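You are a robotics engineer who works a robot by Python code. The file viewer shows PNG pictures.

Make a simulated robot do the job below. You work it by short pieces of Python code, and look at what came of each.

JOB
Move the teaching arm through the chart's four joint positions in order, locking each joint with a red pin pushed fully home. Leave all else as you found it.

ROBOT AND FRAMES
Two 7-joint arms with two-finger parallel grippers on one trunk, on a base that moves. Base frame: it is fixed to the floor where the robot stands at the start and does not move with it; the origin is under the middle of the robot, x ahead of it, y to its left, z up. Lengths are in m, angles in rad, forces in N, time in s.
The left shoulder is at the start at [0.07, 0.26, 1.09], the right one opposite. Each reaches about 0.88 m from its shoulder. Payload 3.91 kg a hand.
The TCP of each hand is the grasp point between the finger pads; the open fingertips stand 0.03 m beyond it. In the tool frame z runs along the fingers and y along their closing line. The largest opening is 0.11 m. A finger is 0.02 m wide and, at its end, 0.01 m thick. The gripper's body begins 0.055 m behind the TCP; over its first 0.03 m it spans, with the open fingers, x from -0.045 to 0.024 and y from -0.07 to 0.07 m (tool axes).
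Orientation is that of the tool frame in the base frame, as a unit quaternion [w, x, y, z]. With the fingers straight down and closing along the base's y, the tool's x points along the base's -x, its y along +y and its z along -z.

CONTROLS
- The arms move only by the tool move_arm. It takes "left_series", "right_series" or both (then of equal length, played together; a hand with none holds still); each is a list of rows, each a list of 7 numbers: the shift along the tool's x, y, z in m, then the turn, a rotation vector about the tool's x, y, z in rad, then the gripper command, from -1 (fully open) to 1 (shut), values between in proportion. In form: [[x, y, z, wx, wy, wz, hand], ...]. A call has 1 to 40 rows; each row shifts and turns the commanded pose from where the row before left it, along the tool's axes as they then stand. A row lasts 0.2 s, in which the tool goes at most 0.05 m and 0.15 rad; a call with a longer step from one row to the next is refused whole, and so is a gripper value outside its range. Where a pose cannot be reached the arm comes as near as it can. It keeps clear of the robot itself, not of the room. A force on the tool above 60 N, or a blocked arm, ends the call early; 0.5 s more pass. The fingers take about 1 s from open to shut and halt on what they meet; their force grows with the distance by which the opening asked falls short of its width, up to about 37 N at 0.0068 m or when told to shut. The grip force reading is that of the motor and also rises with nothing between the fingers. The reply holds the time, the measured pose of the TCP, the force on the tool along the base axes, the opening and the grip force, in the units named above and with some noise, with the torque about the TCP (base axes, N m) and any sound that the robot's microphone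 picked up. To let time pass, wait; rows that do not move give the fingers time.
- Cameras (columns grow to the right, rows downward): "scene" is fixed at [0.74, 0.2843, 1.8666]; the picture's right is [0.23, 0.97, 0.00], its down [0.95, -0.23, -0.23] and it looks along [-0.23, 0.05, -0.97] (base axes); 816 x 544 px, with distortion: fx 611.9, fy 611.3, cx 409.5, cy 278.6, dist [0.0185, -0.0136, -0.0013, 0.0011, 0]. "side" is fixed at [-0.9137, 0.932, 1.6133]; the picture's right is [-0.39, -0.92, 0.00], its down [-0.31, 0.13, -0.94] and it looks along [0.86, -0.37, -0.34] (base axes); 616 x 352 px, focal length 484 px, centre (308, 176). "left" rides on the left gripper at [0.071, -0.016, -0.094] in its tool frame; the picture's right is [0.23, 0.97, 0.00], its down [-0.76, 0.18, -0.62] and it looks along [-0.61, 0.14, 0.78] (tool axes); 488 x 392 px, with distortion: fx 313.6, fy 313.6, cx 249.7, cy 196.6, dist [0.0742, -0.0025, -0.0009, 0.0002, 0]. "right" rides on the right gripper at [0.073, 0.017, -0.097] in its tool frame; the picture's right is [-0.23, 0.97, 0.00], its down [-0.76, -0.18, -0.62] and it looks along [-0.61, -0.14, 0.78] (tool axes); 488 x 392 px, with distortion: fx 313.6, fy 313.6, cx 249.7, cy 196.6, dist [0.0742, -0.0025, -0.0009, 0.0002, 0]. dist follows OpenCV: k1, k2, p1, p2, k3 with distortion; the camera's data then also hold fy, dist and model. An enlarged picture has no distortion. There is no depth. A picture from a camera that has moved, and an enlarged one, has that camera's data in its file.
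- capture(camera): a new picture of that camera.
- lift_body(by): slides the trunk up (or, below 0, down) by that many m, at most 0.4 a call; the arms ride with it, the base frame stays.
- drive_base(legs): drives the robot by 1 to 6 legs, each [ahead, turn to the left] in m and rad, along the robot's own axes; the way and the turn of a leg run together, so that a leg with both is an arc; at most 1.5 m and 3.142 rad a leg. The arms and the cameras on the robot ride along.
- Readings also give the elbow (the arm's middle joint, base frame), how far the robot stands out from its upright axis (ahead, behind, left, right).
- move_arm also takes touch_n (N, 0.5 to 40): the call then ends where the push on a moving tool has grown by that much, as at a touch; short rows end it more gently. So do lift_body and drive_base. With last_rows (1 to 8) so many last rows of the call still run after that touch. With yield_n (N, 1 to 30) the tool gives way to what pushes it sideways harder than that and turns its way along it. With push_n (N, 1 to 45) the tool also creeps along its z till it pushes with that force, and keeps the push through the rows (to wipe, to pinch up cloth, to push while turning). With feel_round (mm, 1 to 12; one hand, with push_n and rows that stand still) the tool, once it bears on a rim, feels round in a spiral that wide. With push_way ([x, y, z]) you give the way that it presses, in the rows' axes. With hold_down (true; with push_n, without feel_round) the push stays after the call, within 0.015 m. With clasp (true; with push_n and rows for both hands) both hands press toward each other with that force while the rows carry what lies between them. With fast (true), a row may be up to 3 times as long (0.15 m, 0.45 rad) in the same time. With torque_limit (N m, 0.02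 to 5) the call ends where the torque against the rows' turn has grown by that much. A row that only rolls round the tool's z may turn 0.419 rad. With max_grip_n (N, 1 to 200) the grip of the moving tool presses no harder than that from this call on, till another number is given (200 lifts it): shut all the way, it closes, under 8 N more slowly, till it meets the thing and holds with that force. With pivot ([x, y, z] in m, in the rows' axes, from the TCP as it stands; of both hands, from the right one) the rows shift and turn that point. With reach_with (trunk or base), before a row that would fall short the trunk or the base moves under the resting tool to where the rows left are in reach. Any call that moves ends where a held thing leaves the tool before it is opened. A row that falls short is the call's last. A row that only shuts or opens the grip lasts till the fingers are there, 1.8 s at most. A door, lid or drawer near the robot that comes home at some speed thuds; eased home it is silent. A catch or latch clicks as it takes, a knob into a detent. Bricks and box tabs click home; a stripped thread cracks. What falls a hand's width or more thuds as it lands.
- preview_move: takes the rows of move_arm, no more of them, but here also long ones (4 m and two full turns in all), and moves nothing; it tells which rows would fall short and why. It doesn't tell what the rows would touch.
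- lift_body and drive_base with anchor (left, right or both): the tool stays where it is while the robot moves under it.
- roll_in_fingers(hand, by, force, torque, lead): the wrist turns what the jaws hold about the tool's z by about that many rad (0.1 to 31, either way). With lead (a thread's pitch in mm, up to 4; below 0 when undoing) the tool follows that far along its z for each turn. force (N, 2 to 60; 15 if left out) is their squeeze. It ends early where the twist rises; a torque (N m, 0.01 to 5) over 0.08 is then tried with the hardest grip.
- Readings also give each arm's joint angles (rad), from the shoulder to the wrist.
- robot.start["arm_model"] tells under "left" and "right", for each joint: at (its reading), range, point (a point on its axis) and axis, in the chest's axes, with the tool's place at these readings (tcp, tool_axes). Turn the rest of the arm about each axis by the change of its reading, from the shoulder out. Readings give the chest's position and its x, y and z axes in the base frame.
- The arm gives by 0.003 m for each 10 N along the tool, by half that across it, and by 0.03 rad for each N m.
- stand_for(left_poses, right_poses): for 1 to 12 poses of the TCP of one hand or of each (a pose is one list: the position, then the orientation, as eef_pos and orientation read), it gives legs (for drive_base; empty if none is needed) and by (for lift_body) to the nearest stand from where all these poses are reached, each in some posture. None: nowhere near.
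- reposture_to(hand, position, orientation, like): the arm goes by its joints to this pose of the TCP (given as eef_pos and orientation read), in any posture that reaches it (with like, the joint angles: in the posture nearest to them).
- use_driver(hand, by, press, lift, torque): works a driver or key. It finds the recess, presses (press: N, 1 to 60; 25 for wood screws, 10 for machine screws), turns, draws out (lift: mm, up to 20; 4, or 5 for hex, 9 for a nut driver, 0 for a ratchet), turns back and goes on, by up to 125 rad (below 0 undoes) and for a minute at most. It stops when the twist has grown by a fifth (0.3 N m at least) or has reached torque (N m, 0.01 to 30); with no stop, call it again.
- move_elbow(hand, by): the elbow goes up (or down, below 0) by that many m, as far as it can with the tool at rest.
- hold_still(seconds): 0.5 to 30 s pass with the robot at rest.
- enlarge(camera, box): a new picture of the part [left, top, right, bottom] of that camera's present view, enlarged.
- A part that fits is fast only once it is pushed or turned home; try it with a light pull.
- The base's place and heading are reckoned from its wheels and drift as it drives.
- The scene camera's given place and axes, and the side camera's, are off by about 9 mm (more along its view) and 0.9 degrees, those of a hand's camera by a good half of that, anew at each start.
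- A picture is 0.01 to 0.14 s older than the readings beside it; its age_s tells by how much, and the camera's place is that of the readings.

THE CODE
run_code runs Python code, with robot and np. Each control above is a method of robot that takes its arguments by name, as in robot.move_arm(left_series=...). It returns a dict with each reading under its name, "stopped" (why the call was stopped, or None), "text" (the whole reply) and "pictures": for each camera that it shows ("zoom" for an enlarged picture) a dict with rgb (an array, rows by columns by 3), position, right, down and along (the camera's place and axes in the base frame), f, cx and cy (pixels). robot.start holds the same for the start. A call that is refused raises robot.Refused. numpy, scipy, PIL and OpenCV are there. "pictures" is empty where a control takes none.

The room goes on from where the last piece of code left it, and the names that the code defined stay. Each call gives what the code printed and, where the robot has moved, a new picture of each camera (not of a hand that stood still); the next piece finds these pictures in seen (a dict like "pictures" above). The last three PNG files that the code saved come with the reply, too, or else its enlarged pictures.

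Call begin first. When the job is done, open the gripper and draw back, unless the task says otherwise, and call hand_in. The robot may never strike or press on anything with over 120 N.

Request:
begin()

```text
The code runs in /workdir/runs/start0.
clock: 0.0
left_eef_pos: [0.4243, 0.4699, 1.0887]
left_orientation: [0.001, 0.0, 1.0, -0.001]
left_force: [-0.5, -0.1, 0.1]
left_ft_torque: [0.02, -0.02, 0.0]
left_grip_width: 0.1101
left_grip_force: 0.1
left_joint angles: [-0.293, 2.363, 0.438, 1.817, -1.379, 0.73, 2.187]
left_elbow: [0.1773, 0.5159, 1.348]
right_eef_pos: [0.3099, 0.0622, 1.0672]
right_orientation: [0.0, 0.0, 1.0, -0.001]
right_force: [-0.3, 0.7, 0.6]
right_ft_torque: [0.01, -0.03, -0.02]
right_grip_width: 0.1101
right_grip_force: 0.1
right_joint angles: [2.452, -0.099, -1.609, 1.929, -1.049, 0.752, -2.492]
right_elbow: [0.3089, -0.1932, 1.3781]
trunk travel left (down, up): [-0.6, 0.34]
robot x, y, heading: [0.0033, -0.0003, -0.002]
stands out: [0.477, 0.284, 0.6, 0.323]
chest position: [-0.0, -0.0002, 1.0904]
chest axes: [[1.0, 0.0, -0.0001], [0.0, 1.0, -0.0002], [0.0001, 0.0002, 1.0]]
at 0 s; pictures: scene, right, left, side
```

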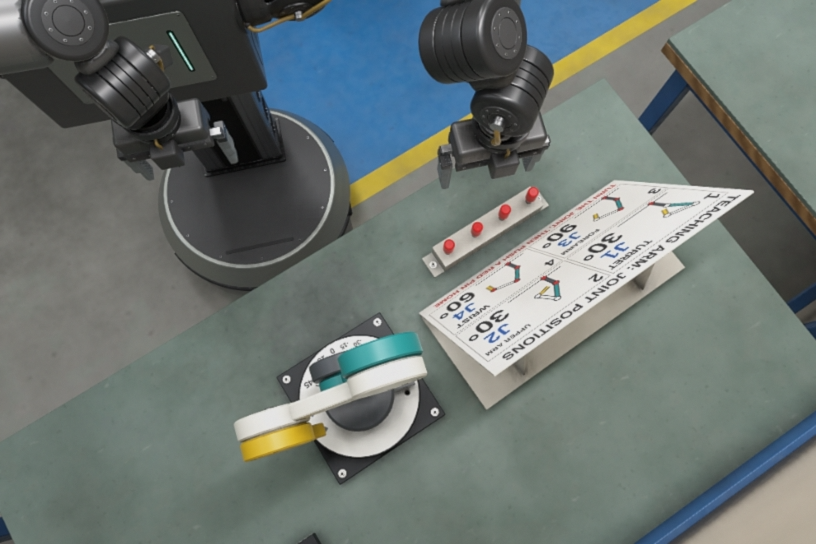

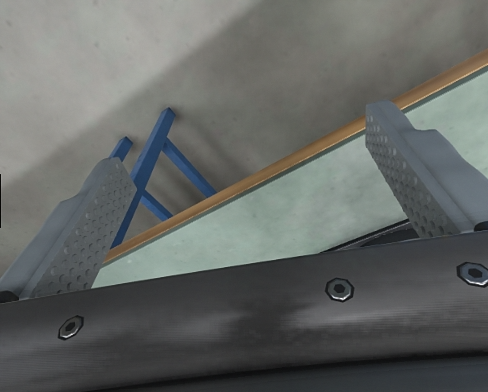

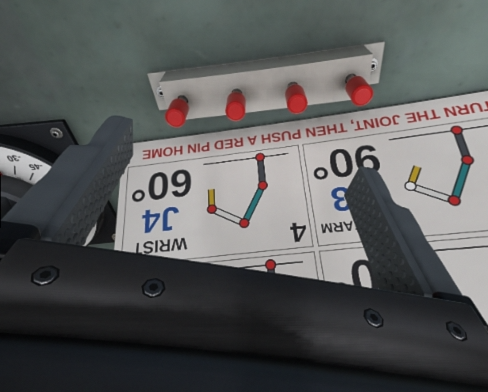

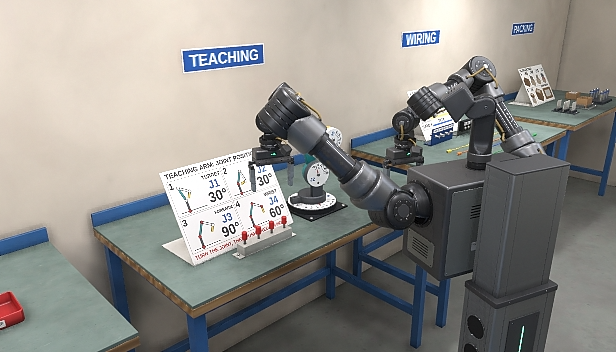

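```python
import cv2
from PIL import Image
def sv(p,name):
    Image.fromarray(p['rgb'] if isinstance(p,dict) else p).save(name)
r=robot.enlarge(camera='side',box=[150,135,310,275]); sv(r['pictures']['zoom'],'a.png')
r=robot.enlarge(camera='side',box=[270,115,370,225]); sv(r['pictures']['zoom'],'b.png')
r=robot.enlarge(camera='scene',box=[220,300,460,500]); sv(r['pictures']['zoom'],'c.png')
print({k:v for k,v in r['pictures']['zoom'].items() if k!='rgb'}, r['pictures']['zoom']['rgb'].shape)
print(robot.start['arm_model'])
print(robot.start.keys())
```

```text
{'position': array([0.74  , 0.2843, 1.8666]), 'right': array([0.2322, 0.9727, 0.    ]), 'down': array([ 0.9456, -0.2258, -0.2341]), 'along': array([-0.2277,  0.0544, -0.9722]), 'f': 1657.9, 'cx': 596.0, 'cy': -58.3, 'age_s': 0.092} (542, 816, 3)
{'left': {'at': [-0.29287, 2.36318, 0.43843, 1.81602, -1.37881, 0.73042, 2.18725], 'range': [[-1.15192, 2.96706], [-0.40143, 2.56563], [-2.56563, 2.56563], [0.03491, 2.51327], [-1.46608, 1.46608], [-2.00713, 2.00713], [-3.00197, 3.00197]], 'point': [[0.0699, 0.1875, 0.0001], [0.0699, 0.2599, 0.0001], [0.0932, 0.3396, 0.0776], [0.1771, 0.5162, 0.2589], [0.3934, 0.4274, 0.2466], [0.4234, 0.4696, 0.1889], [0.4234, 0.4696, 0.1339]], 'axis': [[0.0, -1.0, -0.0002], [0.9575, 0.0001, -0.2885], [-0.2054, -0.702, -0.6819], [0.223, 0.6448, -0.7311], [-0.4306, -0.6076, -0.6673], [-0.8159, 0.5782, 0.0001], [-0.0001, -0.0002, 1.0]], 'slides': [False, False, False, False, False, False, False], 'tcp': [0.4234, 0.4697, -0.0011], 'tool_axes': [[-1.0, 0.0, -0.0001], [0.0, 1.0, 0.0002], [0.0001, 0.0002, -1.0]]}, 'right': {'at': [2.45219, -0.09983, -1.60954, 1.92894, -1.04842, 0.75171, -2.4925], 'range': [[-1.15192, 2.96706], [-0.40143, 2.56563], [-2.56563, 2.56563], [0.03491, 2.51327], [-1.46608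, 1.46608], [-2.00713, 2.00713], [-3.00197, 3.00197]], 'point': [[0.0699, -0.188, 0.0], [0.0699, -0.2604, 0.0], [0.1417, -0.2491, 0.0872], [0.3083, -0.1919, 0.2875], [0.2676, 0.0298, 0.2242], [0.3097, 0.0619, 0.1676], [0.3098, 0.0619, 0.1126]], 'axis': [[0.0, -1.0, -0.0002], [0.7717, 0.0002, -0.636], [0.6328, 0.0995, 0.7679], [-0.7736, 0.0384, 0.6325], [0.5809, 0.4417, 0.6837], [-0.6053, 0.796, 0.0002], [0.0007, 0.0008, -1.0]], 'slides': [False, False, False, False, False, False, False], 'tcp': [0.3099, 0.062, -0.0224], 'tool_axes': [[-1.0, -0.0011, -0.0007], [-0.0011, 1.0, 0.0008], [0.0007, 0.0008, -1.0]]}}
dict_keys(['stopped', 'text', 'clock', 'left_eef_pos', 'left_orientation', 'left_force', 'left_ft_torque', 'left_grip_width', 'left_grip_force', 'left_joint angles', 'left_elbow', 'right_eef_pos', 'right_orientation', 'right_force', 'right_ft_torque', 'right_grip_width', 'right_grip_force', 'right_joint angles', 'right_elbow', 'trunk travel left (down, up)', 'robot x, y, heading', 'stands out', 'chest position', 'chest axes', 'pictures', 'arm_model'])
at 0 s; pictures: a.png, b.png, c.png
```

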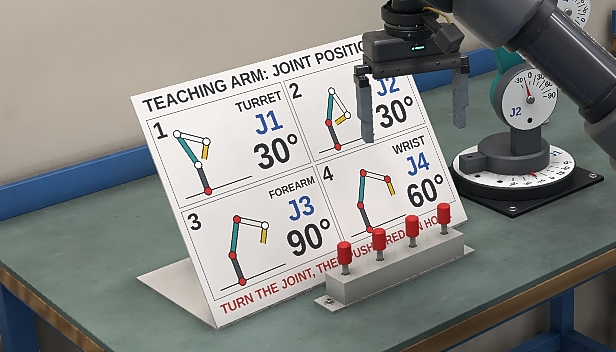

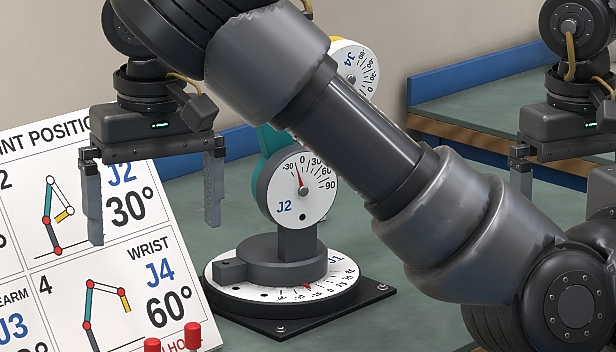

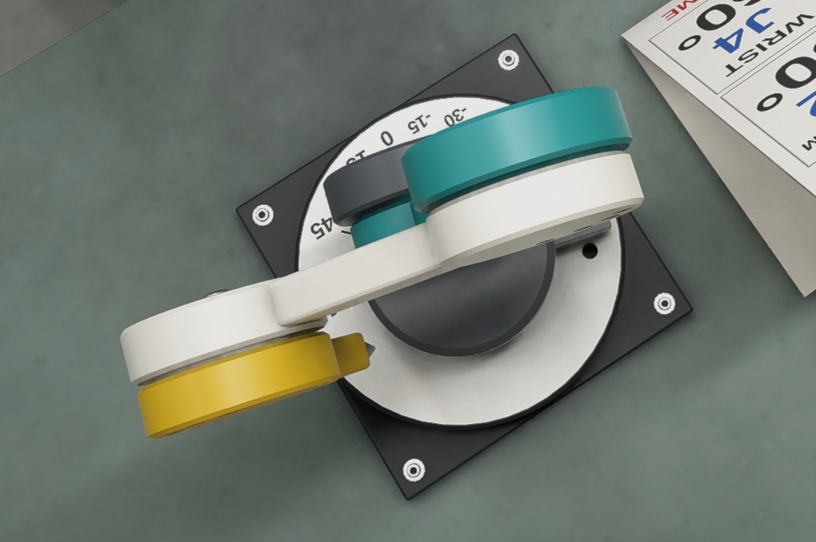

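```python
from scipy.spatial.transform import Rotation as Rot
np.set_printoptions(precision=4,suppress=True,linewidth=160)
def ray(p,u,v):
    fx=p['f']; fy=p.get('fy',fx)
    if 'dist' in p and p['dist'] is not None:
        K=np.array([[fx,0,p['cx']],[0,fy,p['cy']],[0,0,1.]])
        x,y=cv2.undistortPoints(np.array([[[u,v]]],float),K,np.array(p['dist'],float))[0,0]
    else:
        x=(u-p['cx'])/fx; y=(v-p['cy'])/fy
    d=np.array(p['right'])*x+np.array(p['down'])*y+np.array(p['along'])
    return np.array(p['position'],float),d/np.linalg.norm(d)
def proj(p,X):
    X=np.atleast_2d(np.array(X,float))-np.array(p['position'])
    c=np.stack([X@np.array(p['right']),X@np.array(p['down']),X@np.array(p['along'])],1)
    fx=p['f']; fy=p.get('fy',fx)
    K=np.array([[fx,0,p['cx']],[0,fy,p['cy']],[0,0,1.]])
    d=np.array(p['dist'],float) if p.get('dist') is not None else np.zeros(5)
    return cv2.projectPoints(c,np.zeros(3),np.zeros(3),K,d)[0][:,0]
def tri(*obs):
    A=np.zeros((3,3));b=np.zeros(3);rs=[]
    for p,u,v in obs:
        o,d=ray(p,u,v);M=np.eye(3)-np.outer(d,d);A+=M;b+=M@o;rs.append((o,M))
    X=np.linalg.solve(A,b)
    return X,np.array([np.linalg.norm(M@(X-o)) for o,M in rs])
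def onplane(p,u,v,P0,n):
    o,d=ray(p,u,v);n=np.array(n,float);return o+d*((np.array(P0)-o)@n)/(d@n)
def onz(p,u,v,z): return onplane(p,u,v,[0,0,z],[0,0,1])
S=robot.start['pictures']
for k in S: print(k,{a:b for a,b in S[k].items() if a!='rgb'})
sc=S['scene'];sd=S['side'];lf=S['left']
for a,b,c in [((532,193),(243,234),(360,92)),((505,210),(257,229),(297,99)),((477,228),(271,223),(236,104)),((449,245),(283,218),(176,113))]:
    print(tri((sc,*a),(sd,*b)),tri((sc,*a),(lf,*c)))
r=robot.enlarge(camera='scene',box=[410,160,770,400]); sv(np.rot90(r['pictures']['zoom']['rgb'],2),'a.png')
r=robot.enlarge(camera='scene',box=[410,170,570,290]); sv(r['pictures']['zoom'],'b.png'); zr=r['pictures']['zoom']
```

```text
scene {'position': array([0.74  , 0.2843, 1.8666]), 'right': array([0.2322, 0.9727, 0.    ]), 'down': array([ 0.9456, -0.2258, -0.2341]), 'along': array([-0.2277,  0.0544, -0.9722]), 'f': 611.9, 'cx': 409.5, 'cy': 278.6, 'fy': 611.3, 'dist': array([ 0.0185, -0.0136, -0.0013,  0.0011,  0.    ]), 'model': 'radial', 'age_s': 0.092}
right {'position': array([0.2361, 0.08  , 1.163 ]), 'right': array([0.2251, 0.9743, 0.0014]), 'down': array([ 0.7618, -0.1769,  0.6232]), 'along': array([ 0.6074, -0.1392, -0.782 ]), 'f': 313.6, 'cx': 249.7, 'cy': 196.6, 'fy': 313.6, 'dist': array([ 0.0742, -0.0025, -0.0009,  0.0002,  0.    ]), 'model': 'radial', 'age_s': 0.043}
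left {'position': array([0.3535, 0.4535, 1.1822]), 'right': array([-0.227 ,  0.9739,  0.0006]), 'down': array([0.7617, 0.1771, 0.6233]), 'along': array([ 0.6069,  0.142 , -0.782 ]), 'f': 313.6, 'cx': 249.7, 'cy': 196.6, 'fy': 313.6, 'dist': array([ 0.0742, -0.0025, -0.0009,  0.0002,  0.    ]), 'model': 'radial', 'age_s': 0.041}
side {'position': array([-0.9137,  0.932 ,  1.6133]), 'right': array([-0.3936, -0.9193,  0.    ]), 'down': array([-0.3135,  0.1342, -0.9401]), 'along': array([ 0.8642, -0.37  , -0.341 ]), 'f': 483.6, 'cx': 308.0, 'cy': 176.0, 'age_s': 0.062}
(array([0.4261, 0.5738, 0.9197]), array([0.0072, 0.0072])) (array([0.4262, 0.5642, 0.925 ]), array([0.0009, 0.0009]))
(array([0.4442, 0.5224, 0.9193]), array([0.0068, 0.0068])) (array([0.4434, 0.5152, 0.9233]), array([0.0002, 0.0002]))
(array([0.4641, 0.4686, 0.9222]), array([0.0059, 0.0059])) (array([0.4611, 0.4652, 0.9176]), array([0.0014, 0.0014]))
(array([0.4823, 0.4183, 0.9236]), array([0.0071, 0.0071])) (array([0.4797, 0.4146, 0.9199]), array([0.0026, 0.0026]))
at 0 s; pictures: a.png, b.png
```

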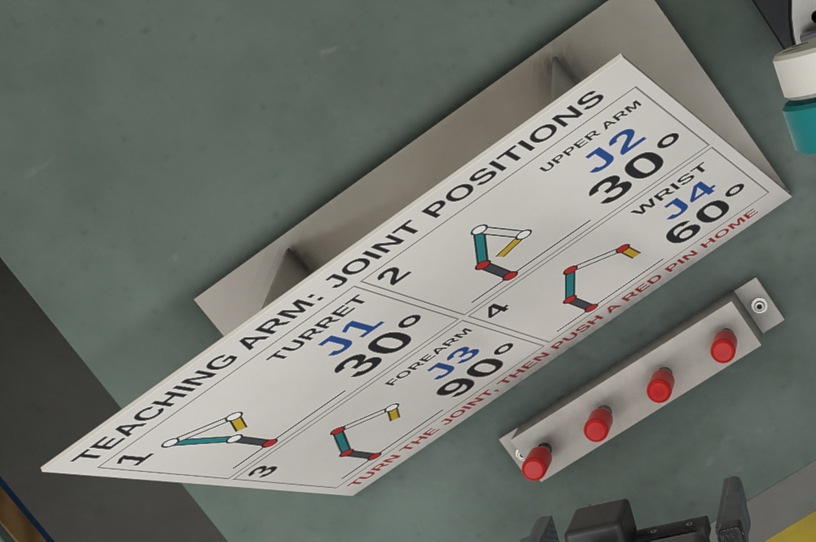

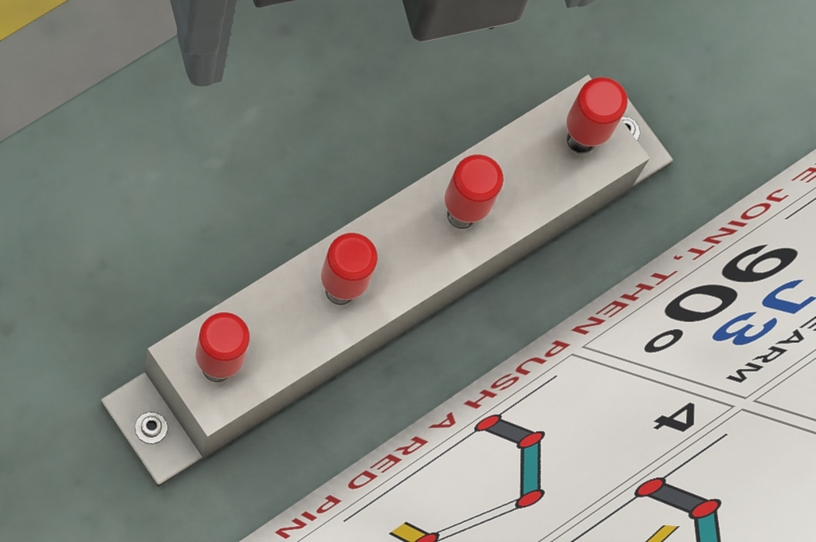

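```python
zc=robot.enlarge(camera='scene',box=[220,300,460,500])['pictures']['zoom']
zs=robot.enlarge(camera='side',box=[270,115,370,225])['pictures']['zoom']
print('bolt near-left',tri((zc,509,59),(zs,280,329)))
print('bolt near-right',tri((zc,263,214),(zs,381,287)))
for q in [(263,214),(509,59),(664,302),(413,469),(462,261),(590,251)]:
    print(q,onz(zc,*q,0.86))
print('J2 hub',tri((zc,380,165),(zs,302,191)))
print('J4 hub',tri((zc,217,293),(zs,351,80)))
for q in [(0,440),(603,79),(816,355)]:
    print('table',onz(sc,*q,0.85))
for q,w in [((753,191),(160,174)),((614,180),(193,265))]:
    print('chart',tri((sc,*q),(sd,*w)))
print(onz(sc,497,374,1.1),onz(sc,419,313,0.86))
```

```text
bolt near-left (array([0.567 , 0.2777, 0.8632]), array([0.0067, 0.0067]))
bolt near-right (array([0.6256, 0.1161, 0.8662]), array([0.0085, 0.0085]))
(263, 214) [0.6214 0.107  0.86  ]
(509, 59) [0.5639 0.2715 0.86  ]
(664, 302) [0.7275 0.3288 0.86  ]
(413, 469) [0.7856 0.1643 0.86  ]
(462, 261) [0.6763 0.2173 0.86  ]
(590, 251) [0.6883 0.293  0.86  ]
J2 hub (array([0.6337, 0.2109, 1.002 ]), array([0.0161, 0.0161]))
J4 hub (array([0.6841, 0.1334, 1.1146]), array([0.0083, 0.0083]))
table [ 0.609  -0.3589  0.85  ]
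table [0.2162 0.7762 0.85  ]
table [0.784  0.9621 0.85  ]
chart (array([0.553 , 0.7959, 1.1095]), array([0.004, 0.004]))
chart (array([0.4133, 0.7398, 0.8528]), array([0.0057, 0.0057]))
[0.7043 0.4045 1.1   ] [0.5654 0.3423 0.86  ]
at 0 s; pictures: 007_zoom.png, 008_zoom.png
```

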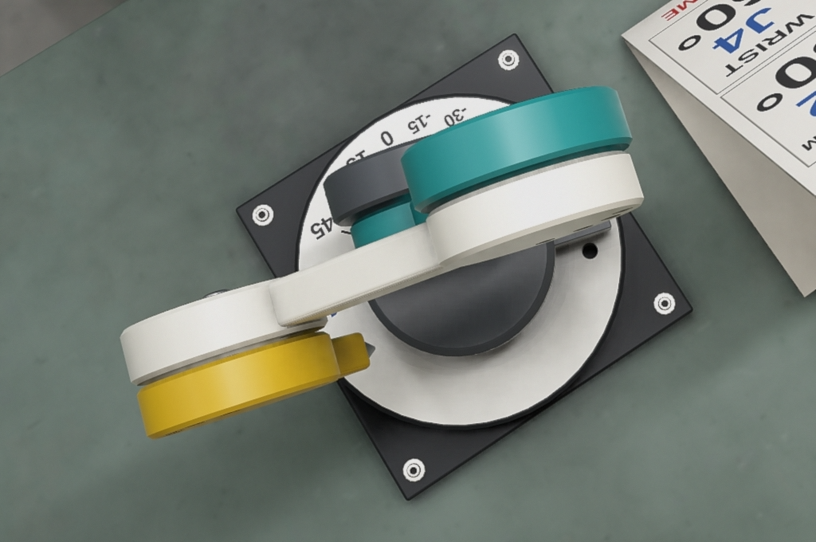

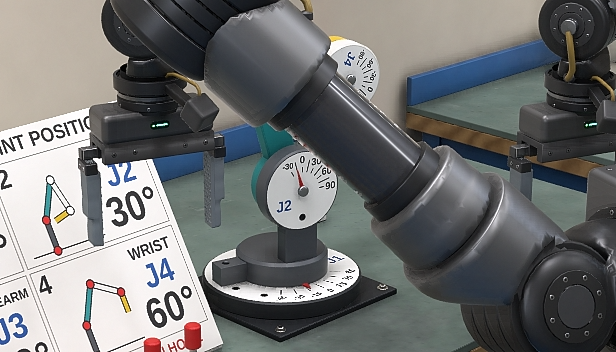

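```python
D=np.radians
def q2R(q): return Rot.from_quat([q[1],q[2],q[3],q[0]]).as_matrix()
def R2q(R):
    x,y,z,w=Rot.from_matrix(R).as_quat(); return [float(w),float(x),float(y),float(z)]
def ori(az,p,roll=0):
    az,p,roll=D(az),D(p),D(roll)
    z=np.array([np.cos(az)*np.cos(p),np.sin(az)*np.cos(p),-np.sin(p)])
    y=np.array([-np.sin(az),np.cos(az),0]); x=np.cross(y,z)
    return np.stack([x,y,z],1)@Rot.from_rotvec([0,0,roll]).as_matrix()
ST={'r':robot.start}
GR={'left':-1.0,'right':-1.0}
def upd(r):
    ST['r']=r; return r
def pose(h):
    r=ST['r']; return np.array(r[h+'_eef_pos']),q2R(r[h+'_orientation'])
def rows_to(P0,R0,P1,R1,g,step=0.04,astep=0.13,nmin=1):
    P0=np.array(P0,float);P1=np.array(P1,float)
    rv=Rot.from_matrix(R0.T@R1).as_rotvec()
    n=int(max(nmin,np.ceil(np.linalg.norm(P1-P0)/step),np.ceil(np.linalg.norm(rv)/astep)))
    rows=[];R=R0.copy();dR=Rot.from_rotvec(rv/n).as_matrix()
    for i in range(n):
        rows.append([float(v) for v in list(R.T@((P1-P0)/n))+list(rv/n)+[g]]); R=R@dR
    return rows
def path_rows(h,wps,g=None,**k):
    P,R=pose(h);g=GR[h] if g is None else g;rows=[]
    for P1,R1 in wps:
        P1=P if P1 is None else np.array(P1,float);R1=R if R1 is None else R1
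        rows+=rows_to(P,R,P1,R1,g,**k);P,R=P1,R1
    return rows
def show(h,r=None):
    r=r or ST['r'];R=q2R(r[h+'_orientation'])
    print(h,'t',r['clock'],'stop',r['stopped'],'P',np.array(r[h+'_eef_pos']),'z',R[:,2],'y',R[:,1],'F',r[h+'_force'],'T',r[h+'_ft_torque'],'w',r[h+'_grip_width'],'gf',r[h+'_grip_force'],'q',r[h+'_joint angles'],'el',r[h+'_elbow'])
    for l in r['text'].split('\n'):
        if not any(l.startswith(s) for s in ('left_','right_','clock','trunk travel','robot x','stands out','chest','at ')) and l.strip(): print('   >',l)
def go(h,wps,g=None,step=0.04,astep=0.13,nmin=1,still=0,quiet=False,**kw):
    if g is not None: GR[h]=g
    rows=path_rows(h,wps,step=step,astep=astep,nmin=nmin)+[[0,0,0,0,0,0,GR[h]]]*still
    for i in range(0,len(rows),40):
        r=upd(robot.move_arm(**{h+'_series':rows[i:i+40]},**kw))
        if r['stopped']: break
    if not quiet: show(h)
    return r
def prev(h,wps):
    rows=path_rows(h,wps,step=0.05,astep=0.15)
    if len(rows)>40: rows=path_rows(h,wps,step=0.15,astep=0.4)
    r=robot.preview_move(**{h+'_series':rows}); print(r['text']); return r
r=prev('right',[([0.42,0.10,1.10],ori(25,40))])
print(r.keys())
```

```text
every row is in reach
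dict_keys(['stopped', 'text', 'every row is in reach', 'pictures'])
at 0 s; pictures: scene, side
```

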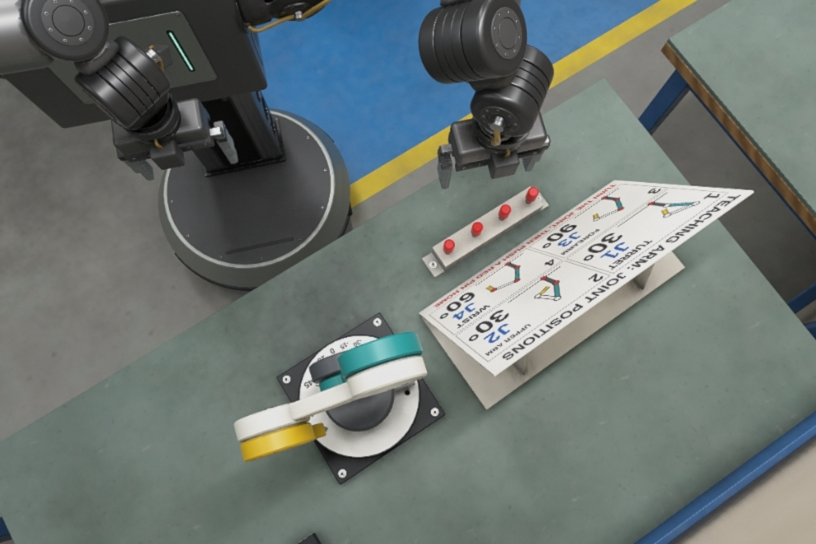

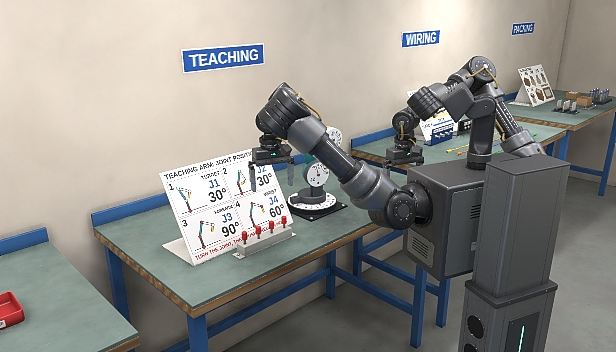

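```python
r=go('right',[([0.42,0.12,1.12],ori(25,35))])
```

```text
right t 2.5 stop None P [0.4194 0.1211 1.1203] z [ 0.7424  0.3518 -0.5702] y [-0.4253  0.9051  0.0046] F [-0.7, 0.3, -0.7] T [0.01, 0.01, 0.03] w 0.1101 gf 0.1 q [2.63, -0.182, -1.737, 2.068, -1.051, -0.185, -2.751] el [0.2579, -0.1602, 1.4087]
   > right joints allow a turn about the tool's z of: [5.76, -0.175]
at 2 s; pictures: scene, right, side
```

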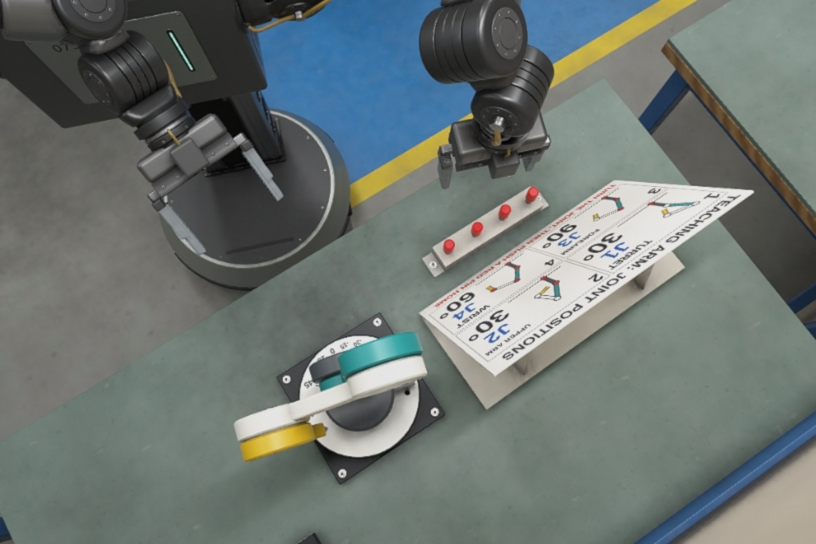

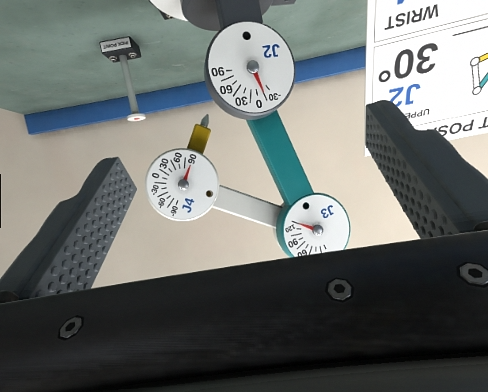

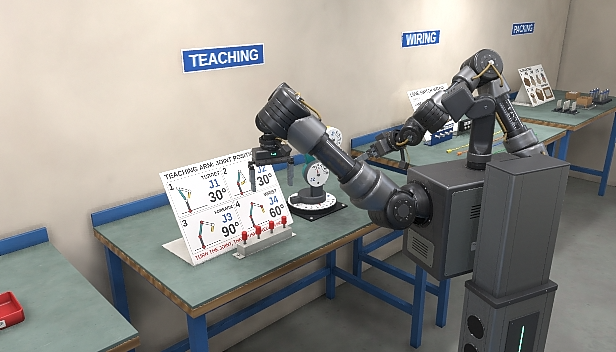

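```python
V={}
V['r1']=seen['right']
def zoom(cam,box,name=None,rot=0):
    p=robot.enlarge(camera=cam,box=[int(b) for b in box])['pictures']['zoom']
    if name: sv(np.ascontiguousarray(np.rot90(p['rgb'],rot)),name)
    return p
V['r1_j2']=zoom('right',[180,5,320,125],'a.png')
V['r1_j4']=zoom('right',[115,105,255,225],'b.png')
V['r1_j3']=zoom('right',[255,175,375,270],'c.png')
for k in V: print(k,V[k]['rgb'].shape,{a:b for a,b in V[k].items() if a!='rgb'})
```

```text
r1 (392, 488, 3) {'position': array([0.3017, 0.0846, 1.1147]), 'right': array([-0.2956,  0.9363,  0.1894]), 'down': array([ 0.0106, -0.195 ,  0.9807]), 'along': array([0.9553, 0.2919, 0.0478]), 'f': 313.6, 'cx': 249.7, 'cy': 196.6, 'fy': 313.6, 'dist': array([ 0.0742, -0.0025, -0.0009,  0.0002,  0.    ]), 'model': 'radial', 'age_s': 0.024}
r1_j2 (392, 488, 3) {'position': array([0.3017, 0.0846, 1.1147]), 'right': array([-0.2956,  0.9363,  0.1894]), 'down': array([ 0.0106, -0.195 ,  0.9807]), 'along': array([0.9553, 0.2919, 0.0478]), 'f': 1063.5, 'cx': 242.9, 'cy': 632.3, 'age_s': 0.024}
r1_j4 (392, 488, 3) {'position': array([0.3017, 0.0846, 1.1147]), 'right': array([-0.2956,  0.9363,  0.1894]), 'down': array([ 0.0106, -0.195 ,  0.9807]), 'along': array([0.9553, 0.2919, 0.0478]), 'f': 1029.8, 'cx': 453.5, 'cy': 298.5, 'age_s': 0.024}
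r1_j3 (392, 488, 3) {'position': array([0.3017, 0.0846, 1.1147]), 'right': array([-0.2956,  0.9363,  0.1894]), 'down': array([ 0.0106, -0.195 ,  0.9807]), 'along': array([0.9553, 0.2919, 0.0478]), 'f': 1291.5, 'cx': -21.9, 'cy': 89.6, 'age_s': 0.024}
at 2 s; pictures: a.png, b.png, c.png
```

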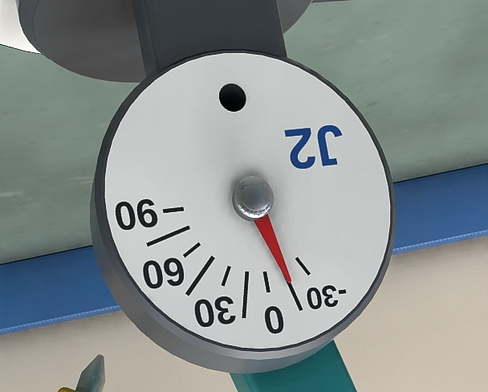

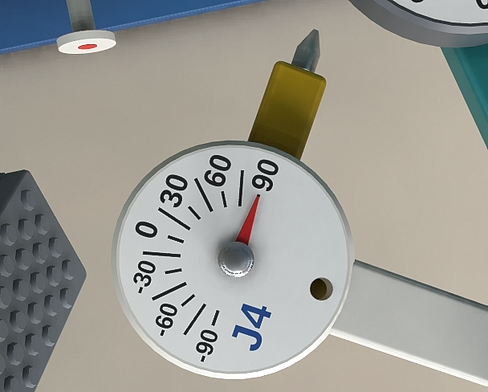

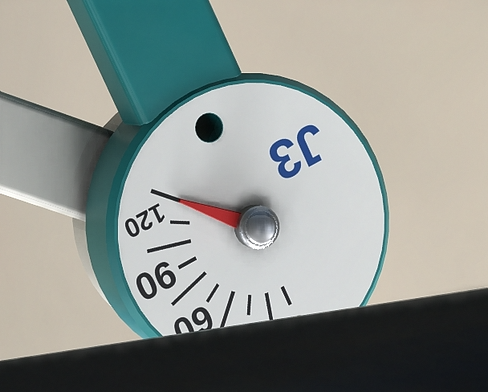

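```python
CAM={}
for h in ('left','right'):
    p=robot.start['pictures'][h];P=np.array(robot.start[h+'_eef_pos']);R=q2R(robot.start[h+'_orientation'])
    CAM[h]=(R.T@(p['position']-P),R.T@np.stack([p['right'],p['down'],p['along']],1))
    print(h,CAM[h])
def lookpose(h,T,d,R,uv=(250,120)):
    c,Rc=CAM[h];v=np.array([(uv[0]-249.7)/313.6,(uv[1]-196.6)/313.6,1]);v/=np.linalg.norm(v)
    return np.array(T)-R@(c+Rc@v*d)
R=ori(25,62);P=lookpose('right',[0.665,0.215,0.90],0.30,R,(250,110));print(P)
r=prev('right',[(P,R)])
```

```text
left (array([ 0.0706, -0.0166, -0.0936]), array([[ 0.227 , -0.7629, -0.6053],
       [ 0.9739,  0.1759,  0.1436],
       [-0.003 , -0.6221,  0.7829]]))
right (array([ 0.0738,  0.0176, -0.0958]), array([[-0.2251, -0.7618, -0.6074],
       [ 0.9743, -0.1781, -0.1376],
       [-0.0033, -0.6228,  0.7823]]))
[0.5522 0.1709 1.0398]
right hand would fall short: row 3, 4 (row 3: the arm would meet the robot's body; short by 0.038 m and 0.105 rad; another posture of the arm reaches the last pose; with reach_with the robot looks for a place from which the rows are in reach)
at 2 s; pictures: scene, side
```

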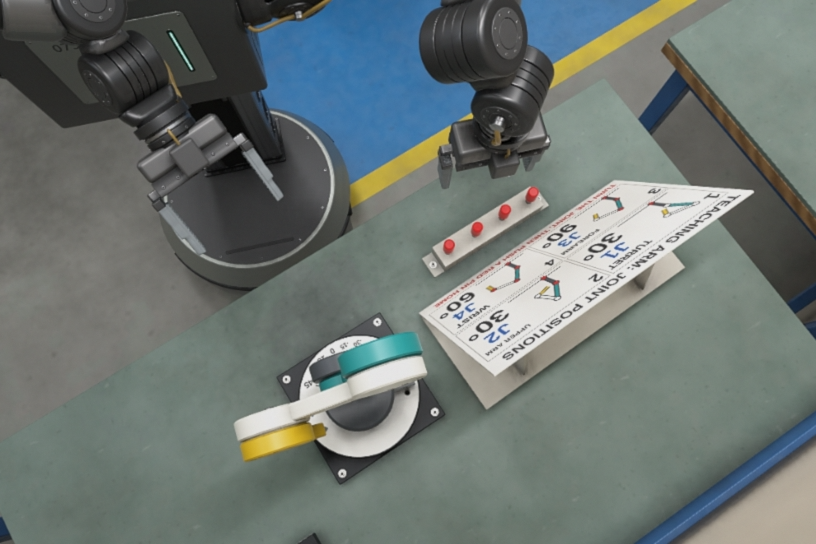

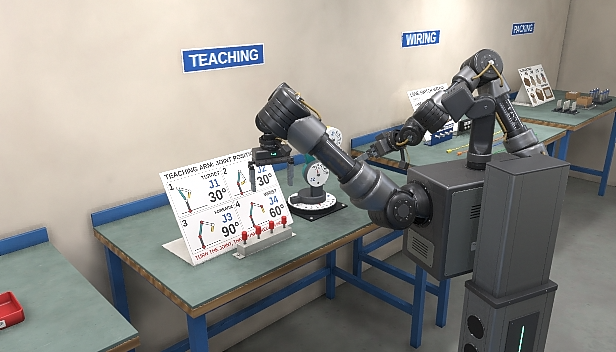

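```python
from scipy.optimize import least_squares
AM=robot.start['arm_model']
def fk_chest(h,q):
    m=AM[h];R=np.eye(3);t=np.zeros(3);pts=[]
    for i in range(7):
        a=np.array(m['axis'][i]);a=a/np.linalg.norm(a);p=np.array(m['point'][i])
        pts.append(R@p+t)
        Ri=Rot.from_rotvec(a*(q[i]-m['at'][i])).as_matrix();ti=p-Ri@p
        t=R@ti+t;R=R@Ri
    return R@np.array(m['tcp'])+t,R@np.array(m['tool_axes']).T,np.array(pts)
def chest():
    r=ST['r'];return np.array(r['chest position']),np.array(r['chest axes']).T
def fk(h,q,ch=None):
    c,Rc=ch or chest();P,R,pts=fk_chest(h,q);return Rc@P+c,Rc@R,pts@Rc.T+c
def mkch(x,y,z,hd): return np.array([x,y,z],float),Rot.from_rotvec([0,0,D(hd)]).as_matrix()
def ik(h,P,R,q0,ch=None,w=0.002):
    rg=np.array(AM[h]['range']);lo,hi=rg[:,0]+0.03,rg[:,1]-0.03;q0=np.clip(q0,lo+1e-3,hi-1e-3)
    def f(q):
        p,r,_=fk(h,q,ch);return np.r_[p-P,0.2*Rot.from_matrix(R.T@r).as_rotvec(),w*(q-q0)]
    s=least_squares(f,q0,bounds=(lo,hi),max_nfev=60);return s.x,np.linalg.norm(s.fun[:6])
def iks(h,P,R,ch=None,n=14,seed=0):
    rg=np.array(AM[h]['range']);rs=np.random.RandomState(seed);out=[]
    for i in range(n):
        q,e=ik(h,np.array(P,float),R,rg[:,0]+(rg[:,1]-rg[:,0])*(0.1+0.8*rs.rand(7)),ch)
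        if e<0.002: out.append((np.min(np.minimum(q-rg[:,0],rg[:,1]-q)),q,fk(h,q,ch)[2][3]))
    return sorted(out,key=lambda a:-a[0])
print(fk('right',ST['r']['right_joint angles']),pose('right'))
import time;t=time.time()
for m,q,e in iks('right',P,R): print(round(m,2),q.round(2),e)
print(time.time()-t)
print(robot.stand_for(right_poses=[list(map(float,p))+R2q(r_) for p,r_ in [([0.426,0.564,0.93],ori(50,90)),([0.48,0.415,0.93],ori(50,90)),([0.58,0.11,0.97],ori(50,0)),([0.80,0.05,1.08],ori(50,0)),([0.70,0.12,1.12],ori(50,0))]])['text'])
```

```text
(array([0.4188, 0.1199, 1.121 ]), array([[-0.52  , -0.4243,  0.7413],
       [-0.2404,  0.9055,  0.3496],
       [-0.8196,  0.0036, -0.5729]]), array([[ 0.0698, -0.1883,  1.0904],
       [ 0.0698, -0.2607,  1.0905],
       [ 0.1244, -0.2401,  1.1878],
       [ 0.2537, -0.1621,  1.4077],
       [ 0.226 ,  0.035 ,  1.2844],
       [ 0.2779,  0.0535,  1.2299],
       [ 0.3187,  0.0727,  1.1984]])) (array([0.4194, 0.1211, 1.1203]), array([[-0.5177, -0.4253,  0.7424],
       [-0.239 ,  0.9051,  0.3518],
       [-0.8215,  0.0046, -0.5702]]))
0.03 [ 2.   -0.34 -1.5   1.07 -1.44 -0.03  2.58] [ 0.3848 -0.1063  1.2358]
0.03 [ 2.   -0.34 -1.5   1.07 -1.44 -0.03  2.58] [ 0.3848 -0.1063  1.2358]
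1.5377106666564941
legs: [[0.0, 1.374], [0.3824, 0.0], [0.0, -1.112]]
by: 0.0
at 2 s; pictures: scene, side
```

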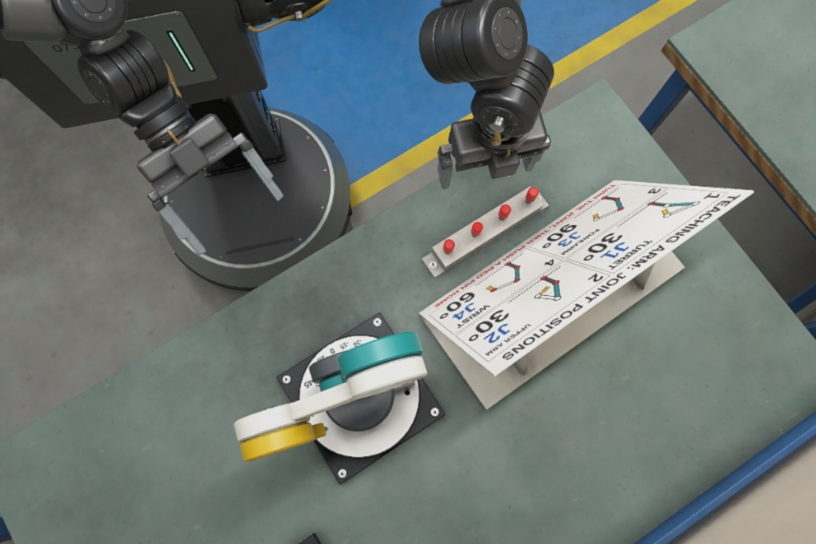

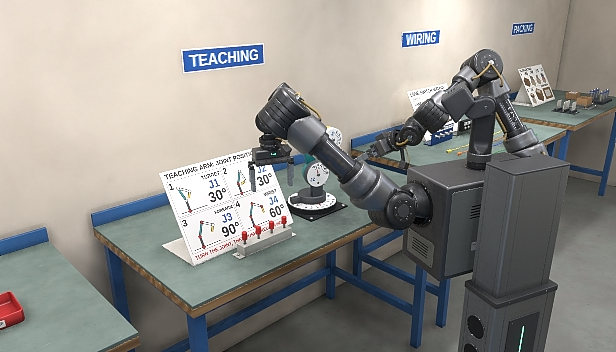

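```python
def rv2R(a,t):
    K=np.array([[0,-a[2],a[1]],[a[2],0,-a[0]],[-a[1],a[0],0]]);return np.eye(3)+np.sin(t)*K+(1-np.cos(t))*K@K
AMn={h:(np.array(AM[h]['axis'])/np.linalg.norm(AM[h]['axis'],axis=1)[:,None],np.array(AM[h]['point']),np.array(AM[h]['at']),np.array(AM[h]['tcp']),np.array(AM[h]['tool_axes']).T,np.array(AM[h]['range'])) for h in AM}
def fkj(h,q):
    A,Pp,at,tcp,TA,rg=AMn[h];R=np.eye(3);t=np.zeros(3);pts=np.zeros((7,3));ax=np.zeros((7,3))
    for i in range(7):
        pts[i]=R@Pp[i]+t;ax[i]=R@A[i];Ri=rv2R(A[i],q[i]-at[i]);t=R@(Pp[i]-Ri@Pp[i])+t;R=R@Ri
    p=R@tcp+t
    return p,R@TA,pts,np.vstack([np.cross(ax,p-pts).T,0.2*ax.T])
def ik2(h,P,R,q,ch,it=50):
    c,Rc=ch;P=Rc.T@(P-c);R=Rc.T@R;rg=AMn[h][5];mid=rg.mean(1);hw=(rg[:,1]-rg[:,0])/2;q=np.array(q,float)
    for k in range(it):
        p,r,pts,J=fkj(h,q);e=np.r_[P-p,0.2*Rot.from_matrix(R@r.T).as_rotvec()]
        Ji=J.T@np.linalg.inv(J@J.T+1e-4*np.eye(6));dq=Ji@e
        if k<it-6:
            gq=-np.sign(q-mid)*np.exp(-(hw-abs(q-mid))/0.3)*0.4;dq+=(np.eye(7)-Ji@J)@gq
        dq*=min(1,0.4/np.abs(dq).max());q=np.clip(q+dq,rg[:,0]+.01,rg[:,1]-.01)
    return q,np.linalg.norm(e),np.min(hw-abs(q-mid)),Rc@pts[3]+c
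def best(h,P,Rs,ch,n=3):
    rs=np.random.RandomState(1);rg=AMn[h][5];b=(-1,None,None,None)
    for j,R in enumerate(Rs):
        for i in range(n):
            q,e,m,el=ik2(h,np.array(P,float),R,rg[:,0]+(rg[:,1]-rg[:,0])*(0.2+0.6*rs.rand(7)),ch,35)
            if e<0.002 and m>b[0]: b=(round(m,2),j,q.round(2),el.round(2))
    return b
n_=np.array([.65,.76,0])
T={'pin2':([0.444,0.516,0.94],[ori(a,90) for a in (20,110,-70)]),
   'pin4':([0.48,0.415,0.94],[ori(a,90) for a in (20,110,-70)]),
   'j2pre':(np.array([0.649,0.188,0.97])-0.12*n_,[ori(50,0,r_) for r_ in (0,90,180,270)]),
   'j4':(np.array([0.82,0.07,1.08])-0.03*n_,[ori(50,0,r_) for r_ in (0,90,180,270)]),
   'j3':(np.array([0.71,0.15,1.12])-0.03*n_,[ori(50,0,r_) for r_ in (0,90,180,270)])}
t=time.time()
for st in [(0.09,0.19,1.3,30),(0.09,0.19,1.15,30),(0.04,0.2,1.25,30),(0.05,0.28,1.25,20),(0.08,0.1,1.25,45)]:
    print(st)
    for k,(P,Rs) in T.items(): print('  ',k,best('right',P,Rs,mkch(*st)))
print(time.time()-t)
```

```text
(0.09, 0.19, 1.3, 30)
   pin2 (np.float64(0.06), 2, array([ 1.61, -0.34, -2.04,  1.24, -1.12,  0.19, -1.34]), array([0.5 , 0.31, 1.3 ]))
   pin4 (np.float64(0.34), 2, array([ 1.65, -0.07, -2.05,  1.67, -1.08,  0.03, -1.24]), array([0.58, 0.23, 1.32]))
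   j2pre (np.float64(0.33), 0, array([-0.39,  1.05, -0.8 ,  2.19,  0.81,  0.09,  0.53]), array([ 0.39, -0.3 ,  1.1 ]))
   j4 (np.float64(0.68), 2, array([ 0.37,  1.41, -1.07,  1.84,  0.62,  0.07, -1.89]), array([ 0.51, -0.3 ,  1.22]))
   j3 (np.float64(0.2), 3, array([-0.2 ,  0.63,  0.32,  2.31, -0.49, -0.3 , -0.66]), array([ 0.37, -0.22,  1.  ]))
(0.09, 0.19, 1.15, 30)
   pin2 (-1, None, None, None)
   pin4 (-1, None, None, None)
   j2pre (-1, None, None, None)
   j4 (np.float64(0.48), 3, array([-0.04,  1.03,  0.45,  2.04, -0.57, -0.07, -0.32]), array([ 0.46, -0.28,  0.97]))
   j3 (np.float64(0.03), 3, array([ 1.15,  1.59, -1.34,  2.48,  0.21, -0.53, -0.17]), array([ 0.49, -0.32,  1.15]))
(0.04, 0.2, 1.25, 30)
   pin2 (np.float64(0.14), 2, array([ 1.74, -0.26, -2.05,  1.28, -1.11,  0.3 , -1.39]), array([0.48, 0.3 , 1.29]))
   pin4 (np.float64(0.4), 2, array([ 1.78,  0.02, -2.07,  1.68, -1.06,  0.16, -1.32]), array([0.54, 0.21, 1.31]))
   j2pre (np.float64(0.28), 1, array([-0.07,  1.27, -1.09,  2.24,  0.95, -0.01,  2.25]), array([ 0.41, -0.29,  1.11]))
   j4 (np.float64(0.78), 3, array([ 0.04,  0.87,  0.32,  1.73, -0.56,  0.1 , -0.63]), array([ 0.41, -0.23,  1.02]))
   j3 (np.float64(0.28), 3, array([-0.05,  0.81,  0.3 ,  2.23, -0.52, -0.29, -0.48]), array([ 0.39, -0.23,  0.99]))
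(0.05, 0.28, 1.25, 20)
   pin2 (np.float64(0.12), 2, array([ 1.76, -0.28, -2.01,  1.48, -1.09,  0.22, -1.37]), array([0.49, 0.3 , 1.3 ]))
   pin4 (np.float64(0.39), 2, array([ 1.79, -0.01, -2.05,  1.8 , -1.06,  0.11, -1.36]), array([0.54, 0.22, 1.32]))
   j2pre (np.float64(0.38), 1, array([ 0.07,  1.33, -1.14,  2.14,  0.79,  0.11,  2.42]), array([ 0.35, -0.27,  1.13]))
   j4 (np.float64(0.93), 3, array([ 0.93,  1.31, -1.36,  1.58,  0.36,  0.3 , -0.17]), array([ 0.43, -0.24,  1.18]))
   j3 (np.float64(0.39), 3, array([ 0.07,  0.88,  0.16,  2.12, -0.53, -0.12, -0.46]), array([ 0.35, -0.2 ,  1.01]))
(0.08, 0.1, 1.25, 45)
   pin2 (np.float64(0.19), 2, array([ 1.72, -0.21, -2.09,  1.18, -1.11,  0.34, -1.28]), array([0.5 , 0.3 , 1.29]))
   pin4 (np.float64(0.4), 2, array([ 1.78,  0.08, -2.08,  1.66, -1.06,  0.16, -1.13]), array([0.58, 0.23, 1.31]))
   j2pre (np.float64(0.1), 3, array([-0.69,  0.12,  0.44,  2.41, -0.34, -0.08, -1.16]), array([ 0.2 , -0.23,  0.94]))
   j4 (np.float64(0.46), 2, array([ 0.4 ,  1.67, -1.33,  2.05,  0.95, -0.16, -1.87]), array([ 0.58, -0.3 ,  1.26]))
   j3 (np.float64(0.02), 3, array([-0.46,  0.89,  0.36,  2.49, -0.06, -0.57, -0.6 ]), array([ 0.47, -0.3 ,  1.03]))
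5.8417723178863525
at 2 s; pictures: none, as the robot has not moved
```

```python
r=upd(robot.lift_body(by=0.19)); print(r['stopped'],r['chest position'])
r=upd(robot.drive_base(legs=[[0,1.50],[0.33,0],[0,-1.15]])); print(r['text'])
```

```text
None [0.0001, 0.0002, 1.2772]
clock: 14.2
left_eef_pos: [0.2751, 0.9247, 1.2772]
left_orientation: [0.0, -0.169, 0.986, 0.0]
left_force: [0.1, -0.6, 0.3]
left_ft_torque: [-0.01, -0.02, 0.04]
left_grip_width: 0.1101
left_grip_force: 0.1
left_joint angles: [-0.29, 2.368, 0.433, 1.812, -1.375, 0.737, 2.183]
left_elbow: [0.0295, 0.8872, 1.538]
right_eef_pos: [0.387, 0.5939, 1.3099]
right_orientation: [0.429, -0.334, 0.821, 0.176]
right_force: [0.3, -0.5, 0.1]
right_ft_torque: [0.04, 0.03, 0.0]
right_grip_width: 0.1101
right_grip_force: 0.1
right_joint angles: [2.642, -0.183, -1.745, 2.068, -1.037, -0.182, -2.749]
right_elbow: [0.32, 0.2694, 1.5972]
trunk travel left (down, up): [-0.788, 0.152]
robot x, y, heading: [0.0291, 0.3387, 0.342]
stands out: [0.477, 0.284, 0.599, 0.326]
chest position: [0.0318, 0.3428, 1.278]
chest axes: [[0.9435, 0.3315, 0.0002], [-0.3315, 0.9435, -0.0008], [-0.0004, 0.0007, 1.0]]
at 14 s; pictures: scene, right, left, side
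```

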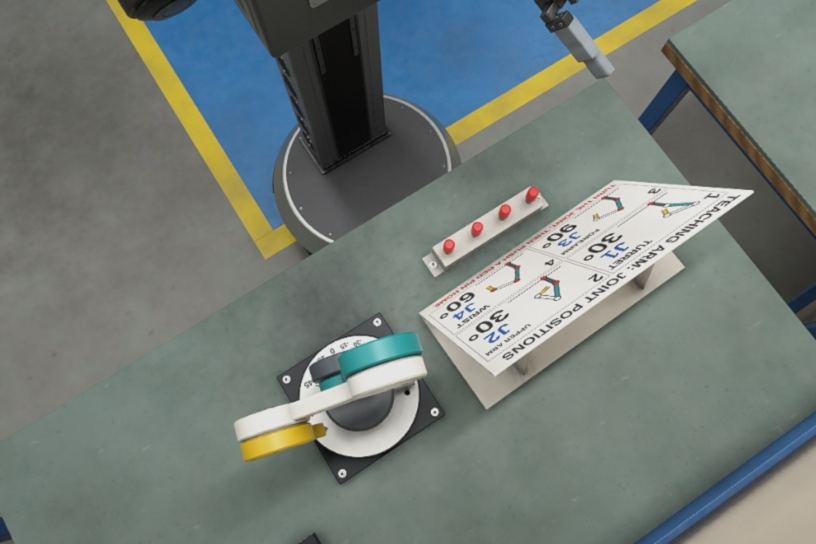

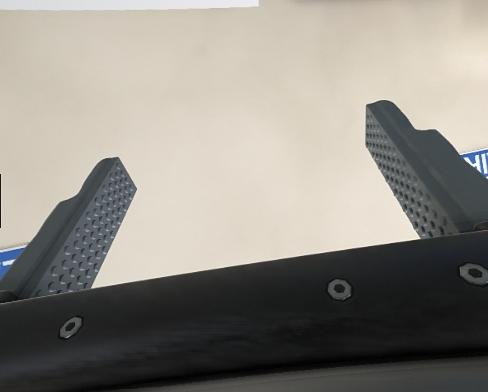

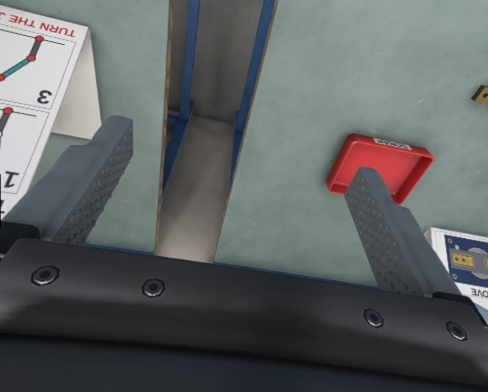

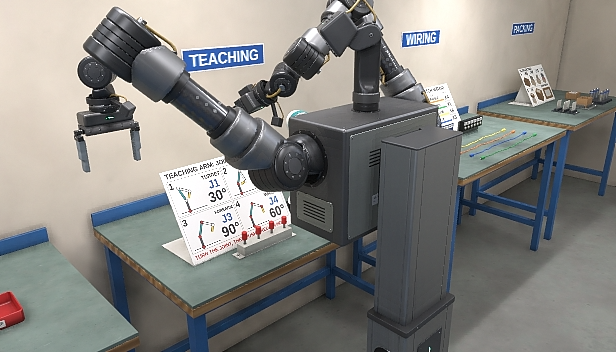

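```python
ch=chest()
for R,Tg,d in [(ori(20,10,180),[0.665,0.215,0.90],0.30),(ori(10,20,180),[0.665,0.215,0.90],0.30),(ori(40,5,180),[0.665,0.215,0.95],0.30)]:
    P=lookpose('right',Tg,d,R,(250,130));print(P,best('right',P,[R],ch,6))
for P,R in [([0.47,0.12,1.22],ori(0,50,180)),([0.50,0.0,1.25],ori(0,40,180)),([0.45,0.1,1.15],ori(10,40,180))]:
    print(P,best('right',P,[R],ch,6))
r=prev('right',[([0.47,0.35,1.30],ori(20,55,0)),([0.47,0.35,1.30],ori(20,55,90)),([0.47,0.3,1.30],ori(10,55,180)),([0.47,0.12,1.22],ori(0,50,180))])
```

```text
[0.5185 0.1496 0.9861] (np.float64(0.09), 0, array([-0.57,  0.5 , -0.05,  2.43,  0.26, -0.48, -2.82]), array([ 0.1 , -0.1 ,  0.98]))
[0.5265 0.179  1.0126] (-1, None, None, None)
[0.5445 0.099  1.0219] (np.float64(0.25), 0, array([ 0.26,  1.49, -1.48,  2.26,  1.  , -0.03, -2.29]), array([ 0.33, -0.23,  1.22]))
[0.47, 0.12, 1.22] (-1, None, None, None)
[0.5, 0.0, 1.25] (-1, None, None, None)
[0.45, 0.1, 1.15] (-1, None, None, None)
right hand would fall short: row 30, 31, 32, 33 (row 30: joint 1, 4 at its end (1 is at the shoulder); short by 0.028 m and 0.035 rad; the last pose is in reach with the trunk moved by -0.15 m; with reach_with the robot looks for a place from which the rows are in reach)
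at 14 s; pictures: scene, side
```

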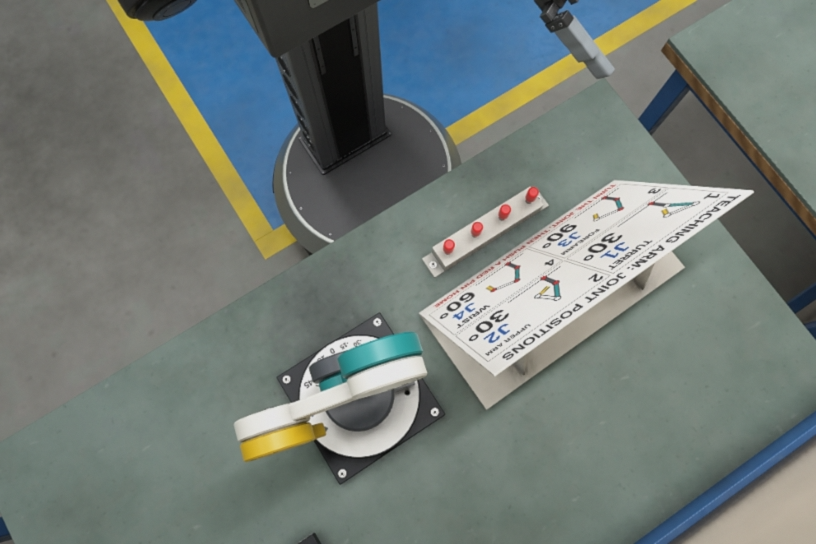

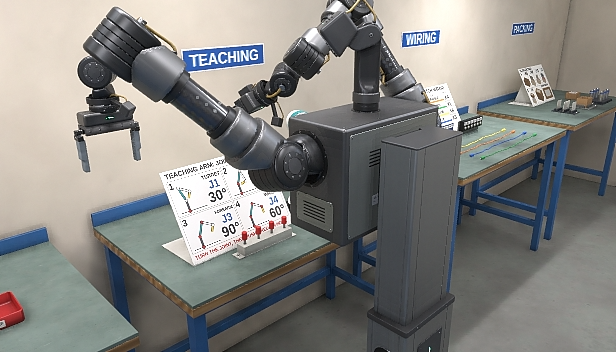

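```python
r=upd(robot.drive_base(legs=[[-0.06,0]])); print(r['robot x, y, heading'],r['chest position'])
ch=chest()
for R,Tg,d in [(ori(20,10,180),[0.665,0.215,0.90],0.30),(ori(10,20,180),[0.665,0.215,0.90],0.30),(ori(40,5,180),[0.665,0.215,0.95],0.30),(ori(20,70,0),[0.665,0.215,0.9],0.30)]:
    P=lookpose('right',Tg,d,R,(250,130));print(P,best('right',P,[R],ch,6))
for P,R in [([0.47,0.12,1.22],ori(0,50,180)),([0.50,0.0,1.25],ori(0,40,180)),([0.45,0.1,1.15],ori(10,40,180)),([0.5,0.0,1.25],ori(20,20,180))]:
    print(P,best('right',P,[R],ch,6))
print(pose('right'))
r=prev('right',[([0.45,0.40,1.28],ori(20,55,0)),([0.45,0.40,1.28],ori(20,55,90)),([0.47,0.3,1.28],ori(15,55,180)),([0.5,0.12,1.18],ori(15,45,180))])
```

```text
[-0.0253, 0.3208, 0.335] [-0.024, 0.3215, 1.2776]
[0.5185 0.1496 0.9861] (np.float64(0.19), 0, array([-0.19,  0.86, -0.63,  2.33,  0.78, -0.57, -2.78]), array([ 0.2 , -0.17,  1.02]))
[0.5265 0.179  1.0126] (np.float64(0.07), 0, array([-0.07,  0.3 , -0.37,  2.45,  0.91, -1.03,  2.77]), array([0.16, 0.01, 0.91]))
[0.5445 0.099  1.0219] (np.float64(0.36), 0, array([ 0.37,  1.42, -1.36,  2.16,  0.81, -0.11, -2.17]), array([ 0.29, -0.24,  1.2 ]))
[0.5553 0.1872 1.0426] (np.float64(0.18), 0, array([ 1.94,  0.85, -2.05,  2.17, -1.17, -0.24,  2.82]), array([ 0.46, -0.07,  1.36]))
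[0.47, 0.12, 1.22] (-1, None, None, None)
[0.5, 0.0, 1.25] (-1, None, None, None)
[0.45, 0.1, 1.15] (-1, None, None, None)
[0.5, 0.0, 1.25] (-1, None, None, None)
(array([0.3315, 0.5727, 1.3082]), array([[-0.4106, -0.6999,  0.5845],
       [-0.3969,  0.7143,  0.5765],
       [-0.8209,  0.0047, -0.571 ]]))
right hand would fall short: row 30, 31, 32 (row 30: joint 3, 4 at its end (1 is at the shoulder); short by 0.041 m and 0.052 rad; the last pose is in reach with the trunk moved by -0.15 m; with reach_with the robot looks for a place from which the rows are in reach)
at 16 s; pictures: scene, right, left, side
```

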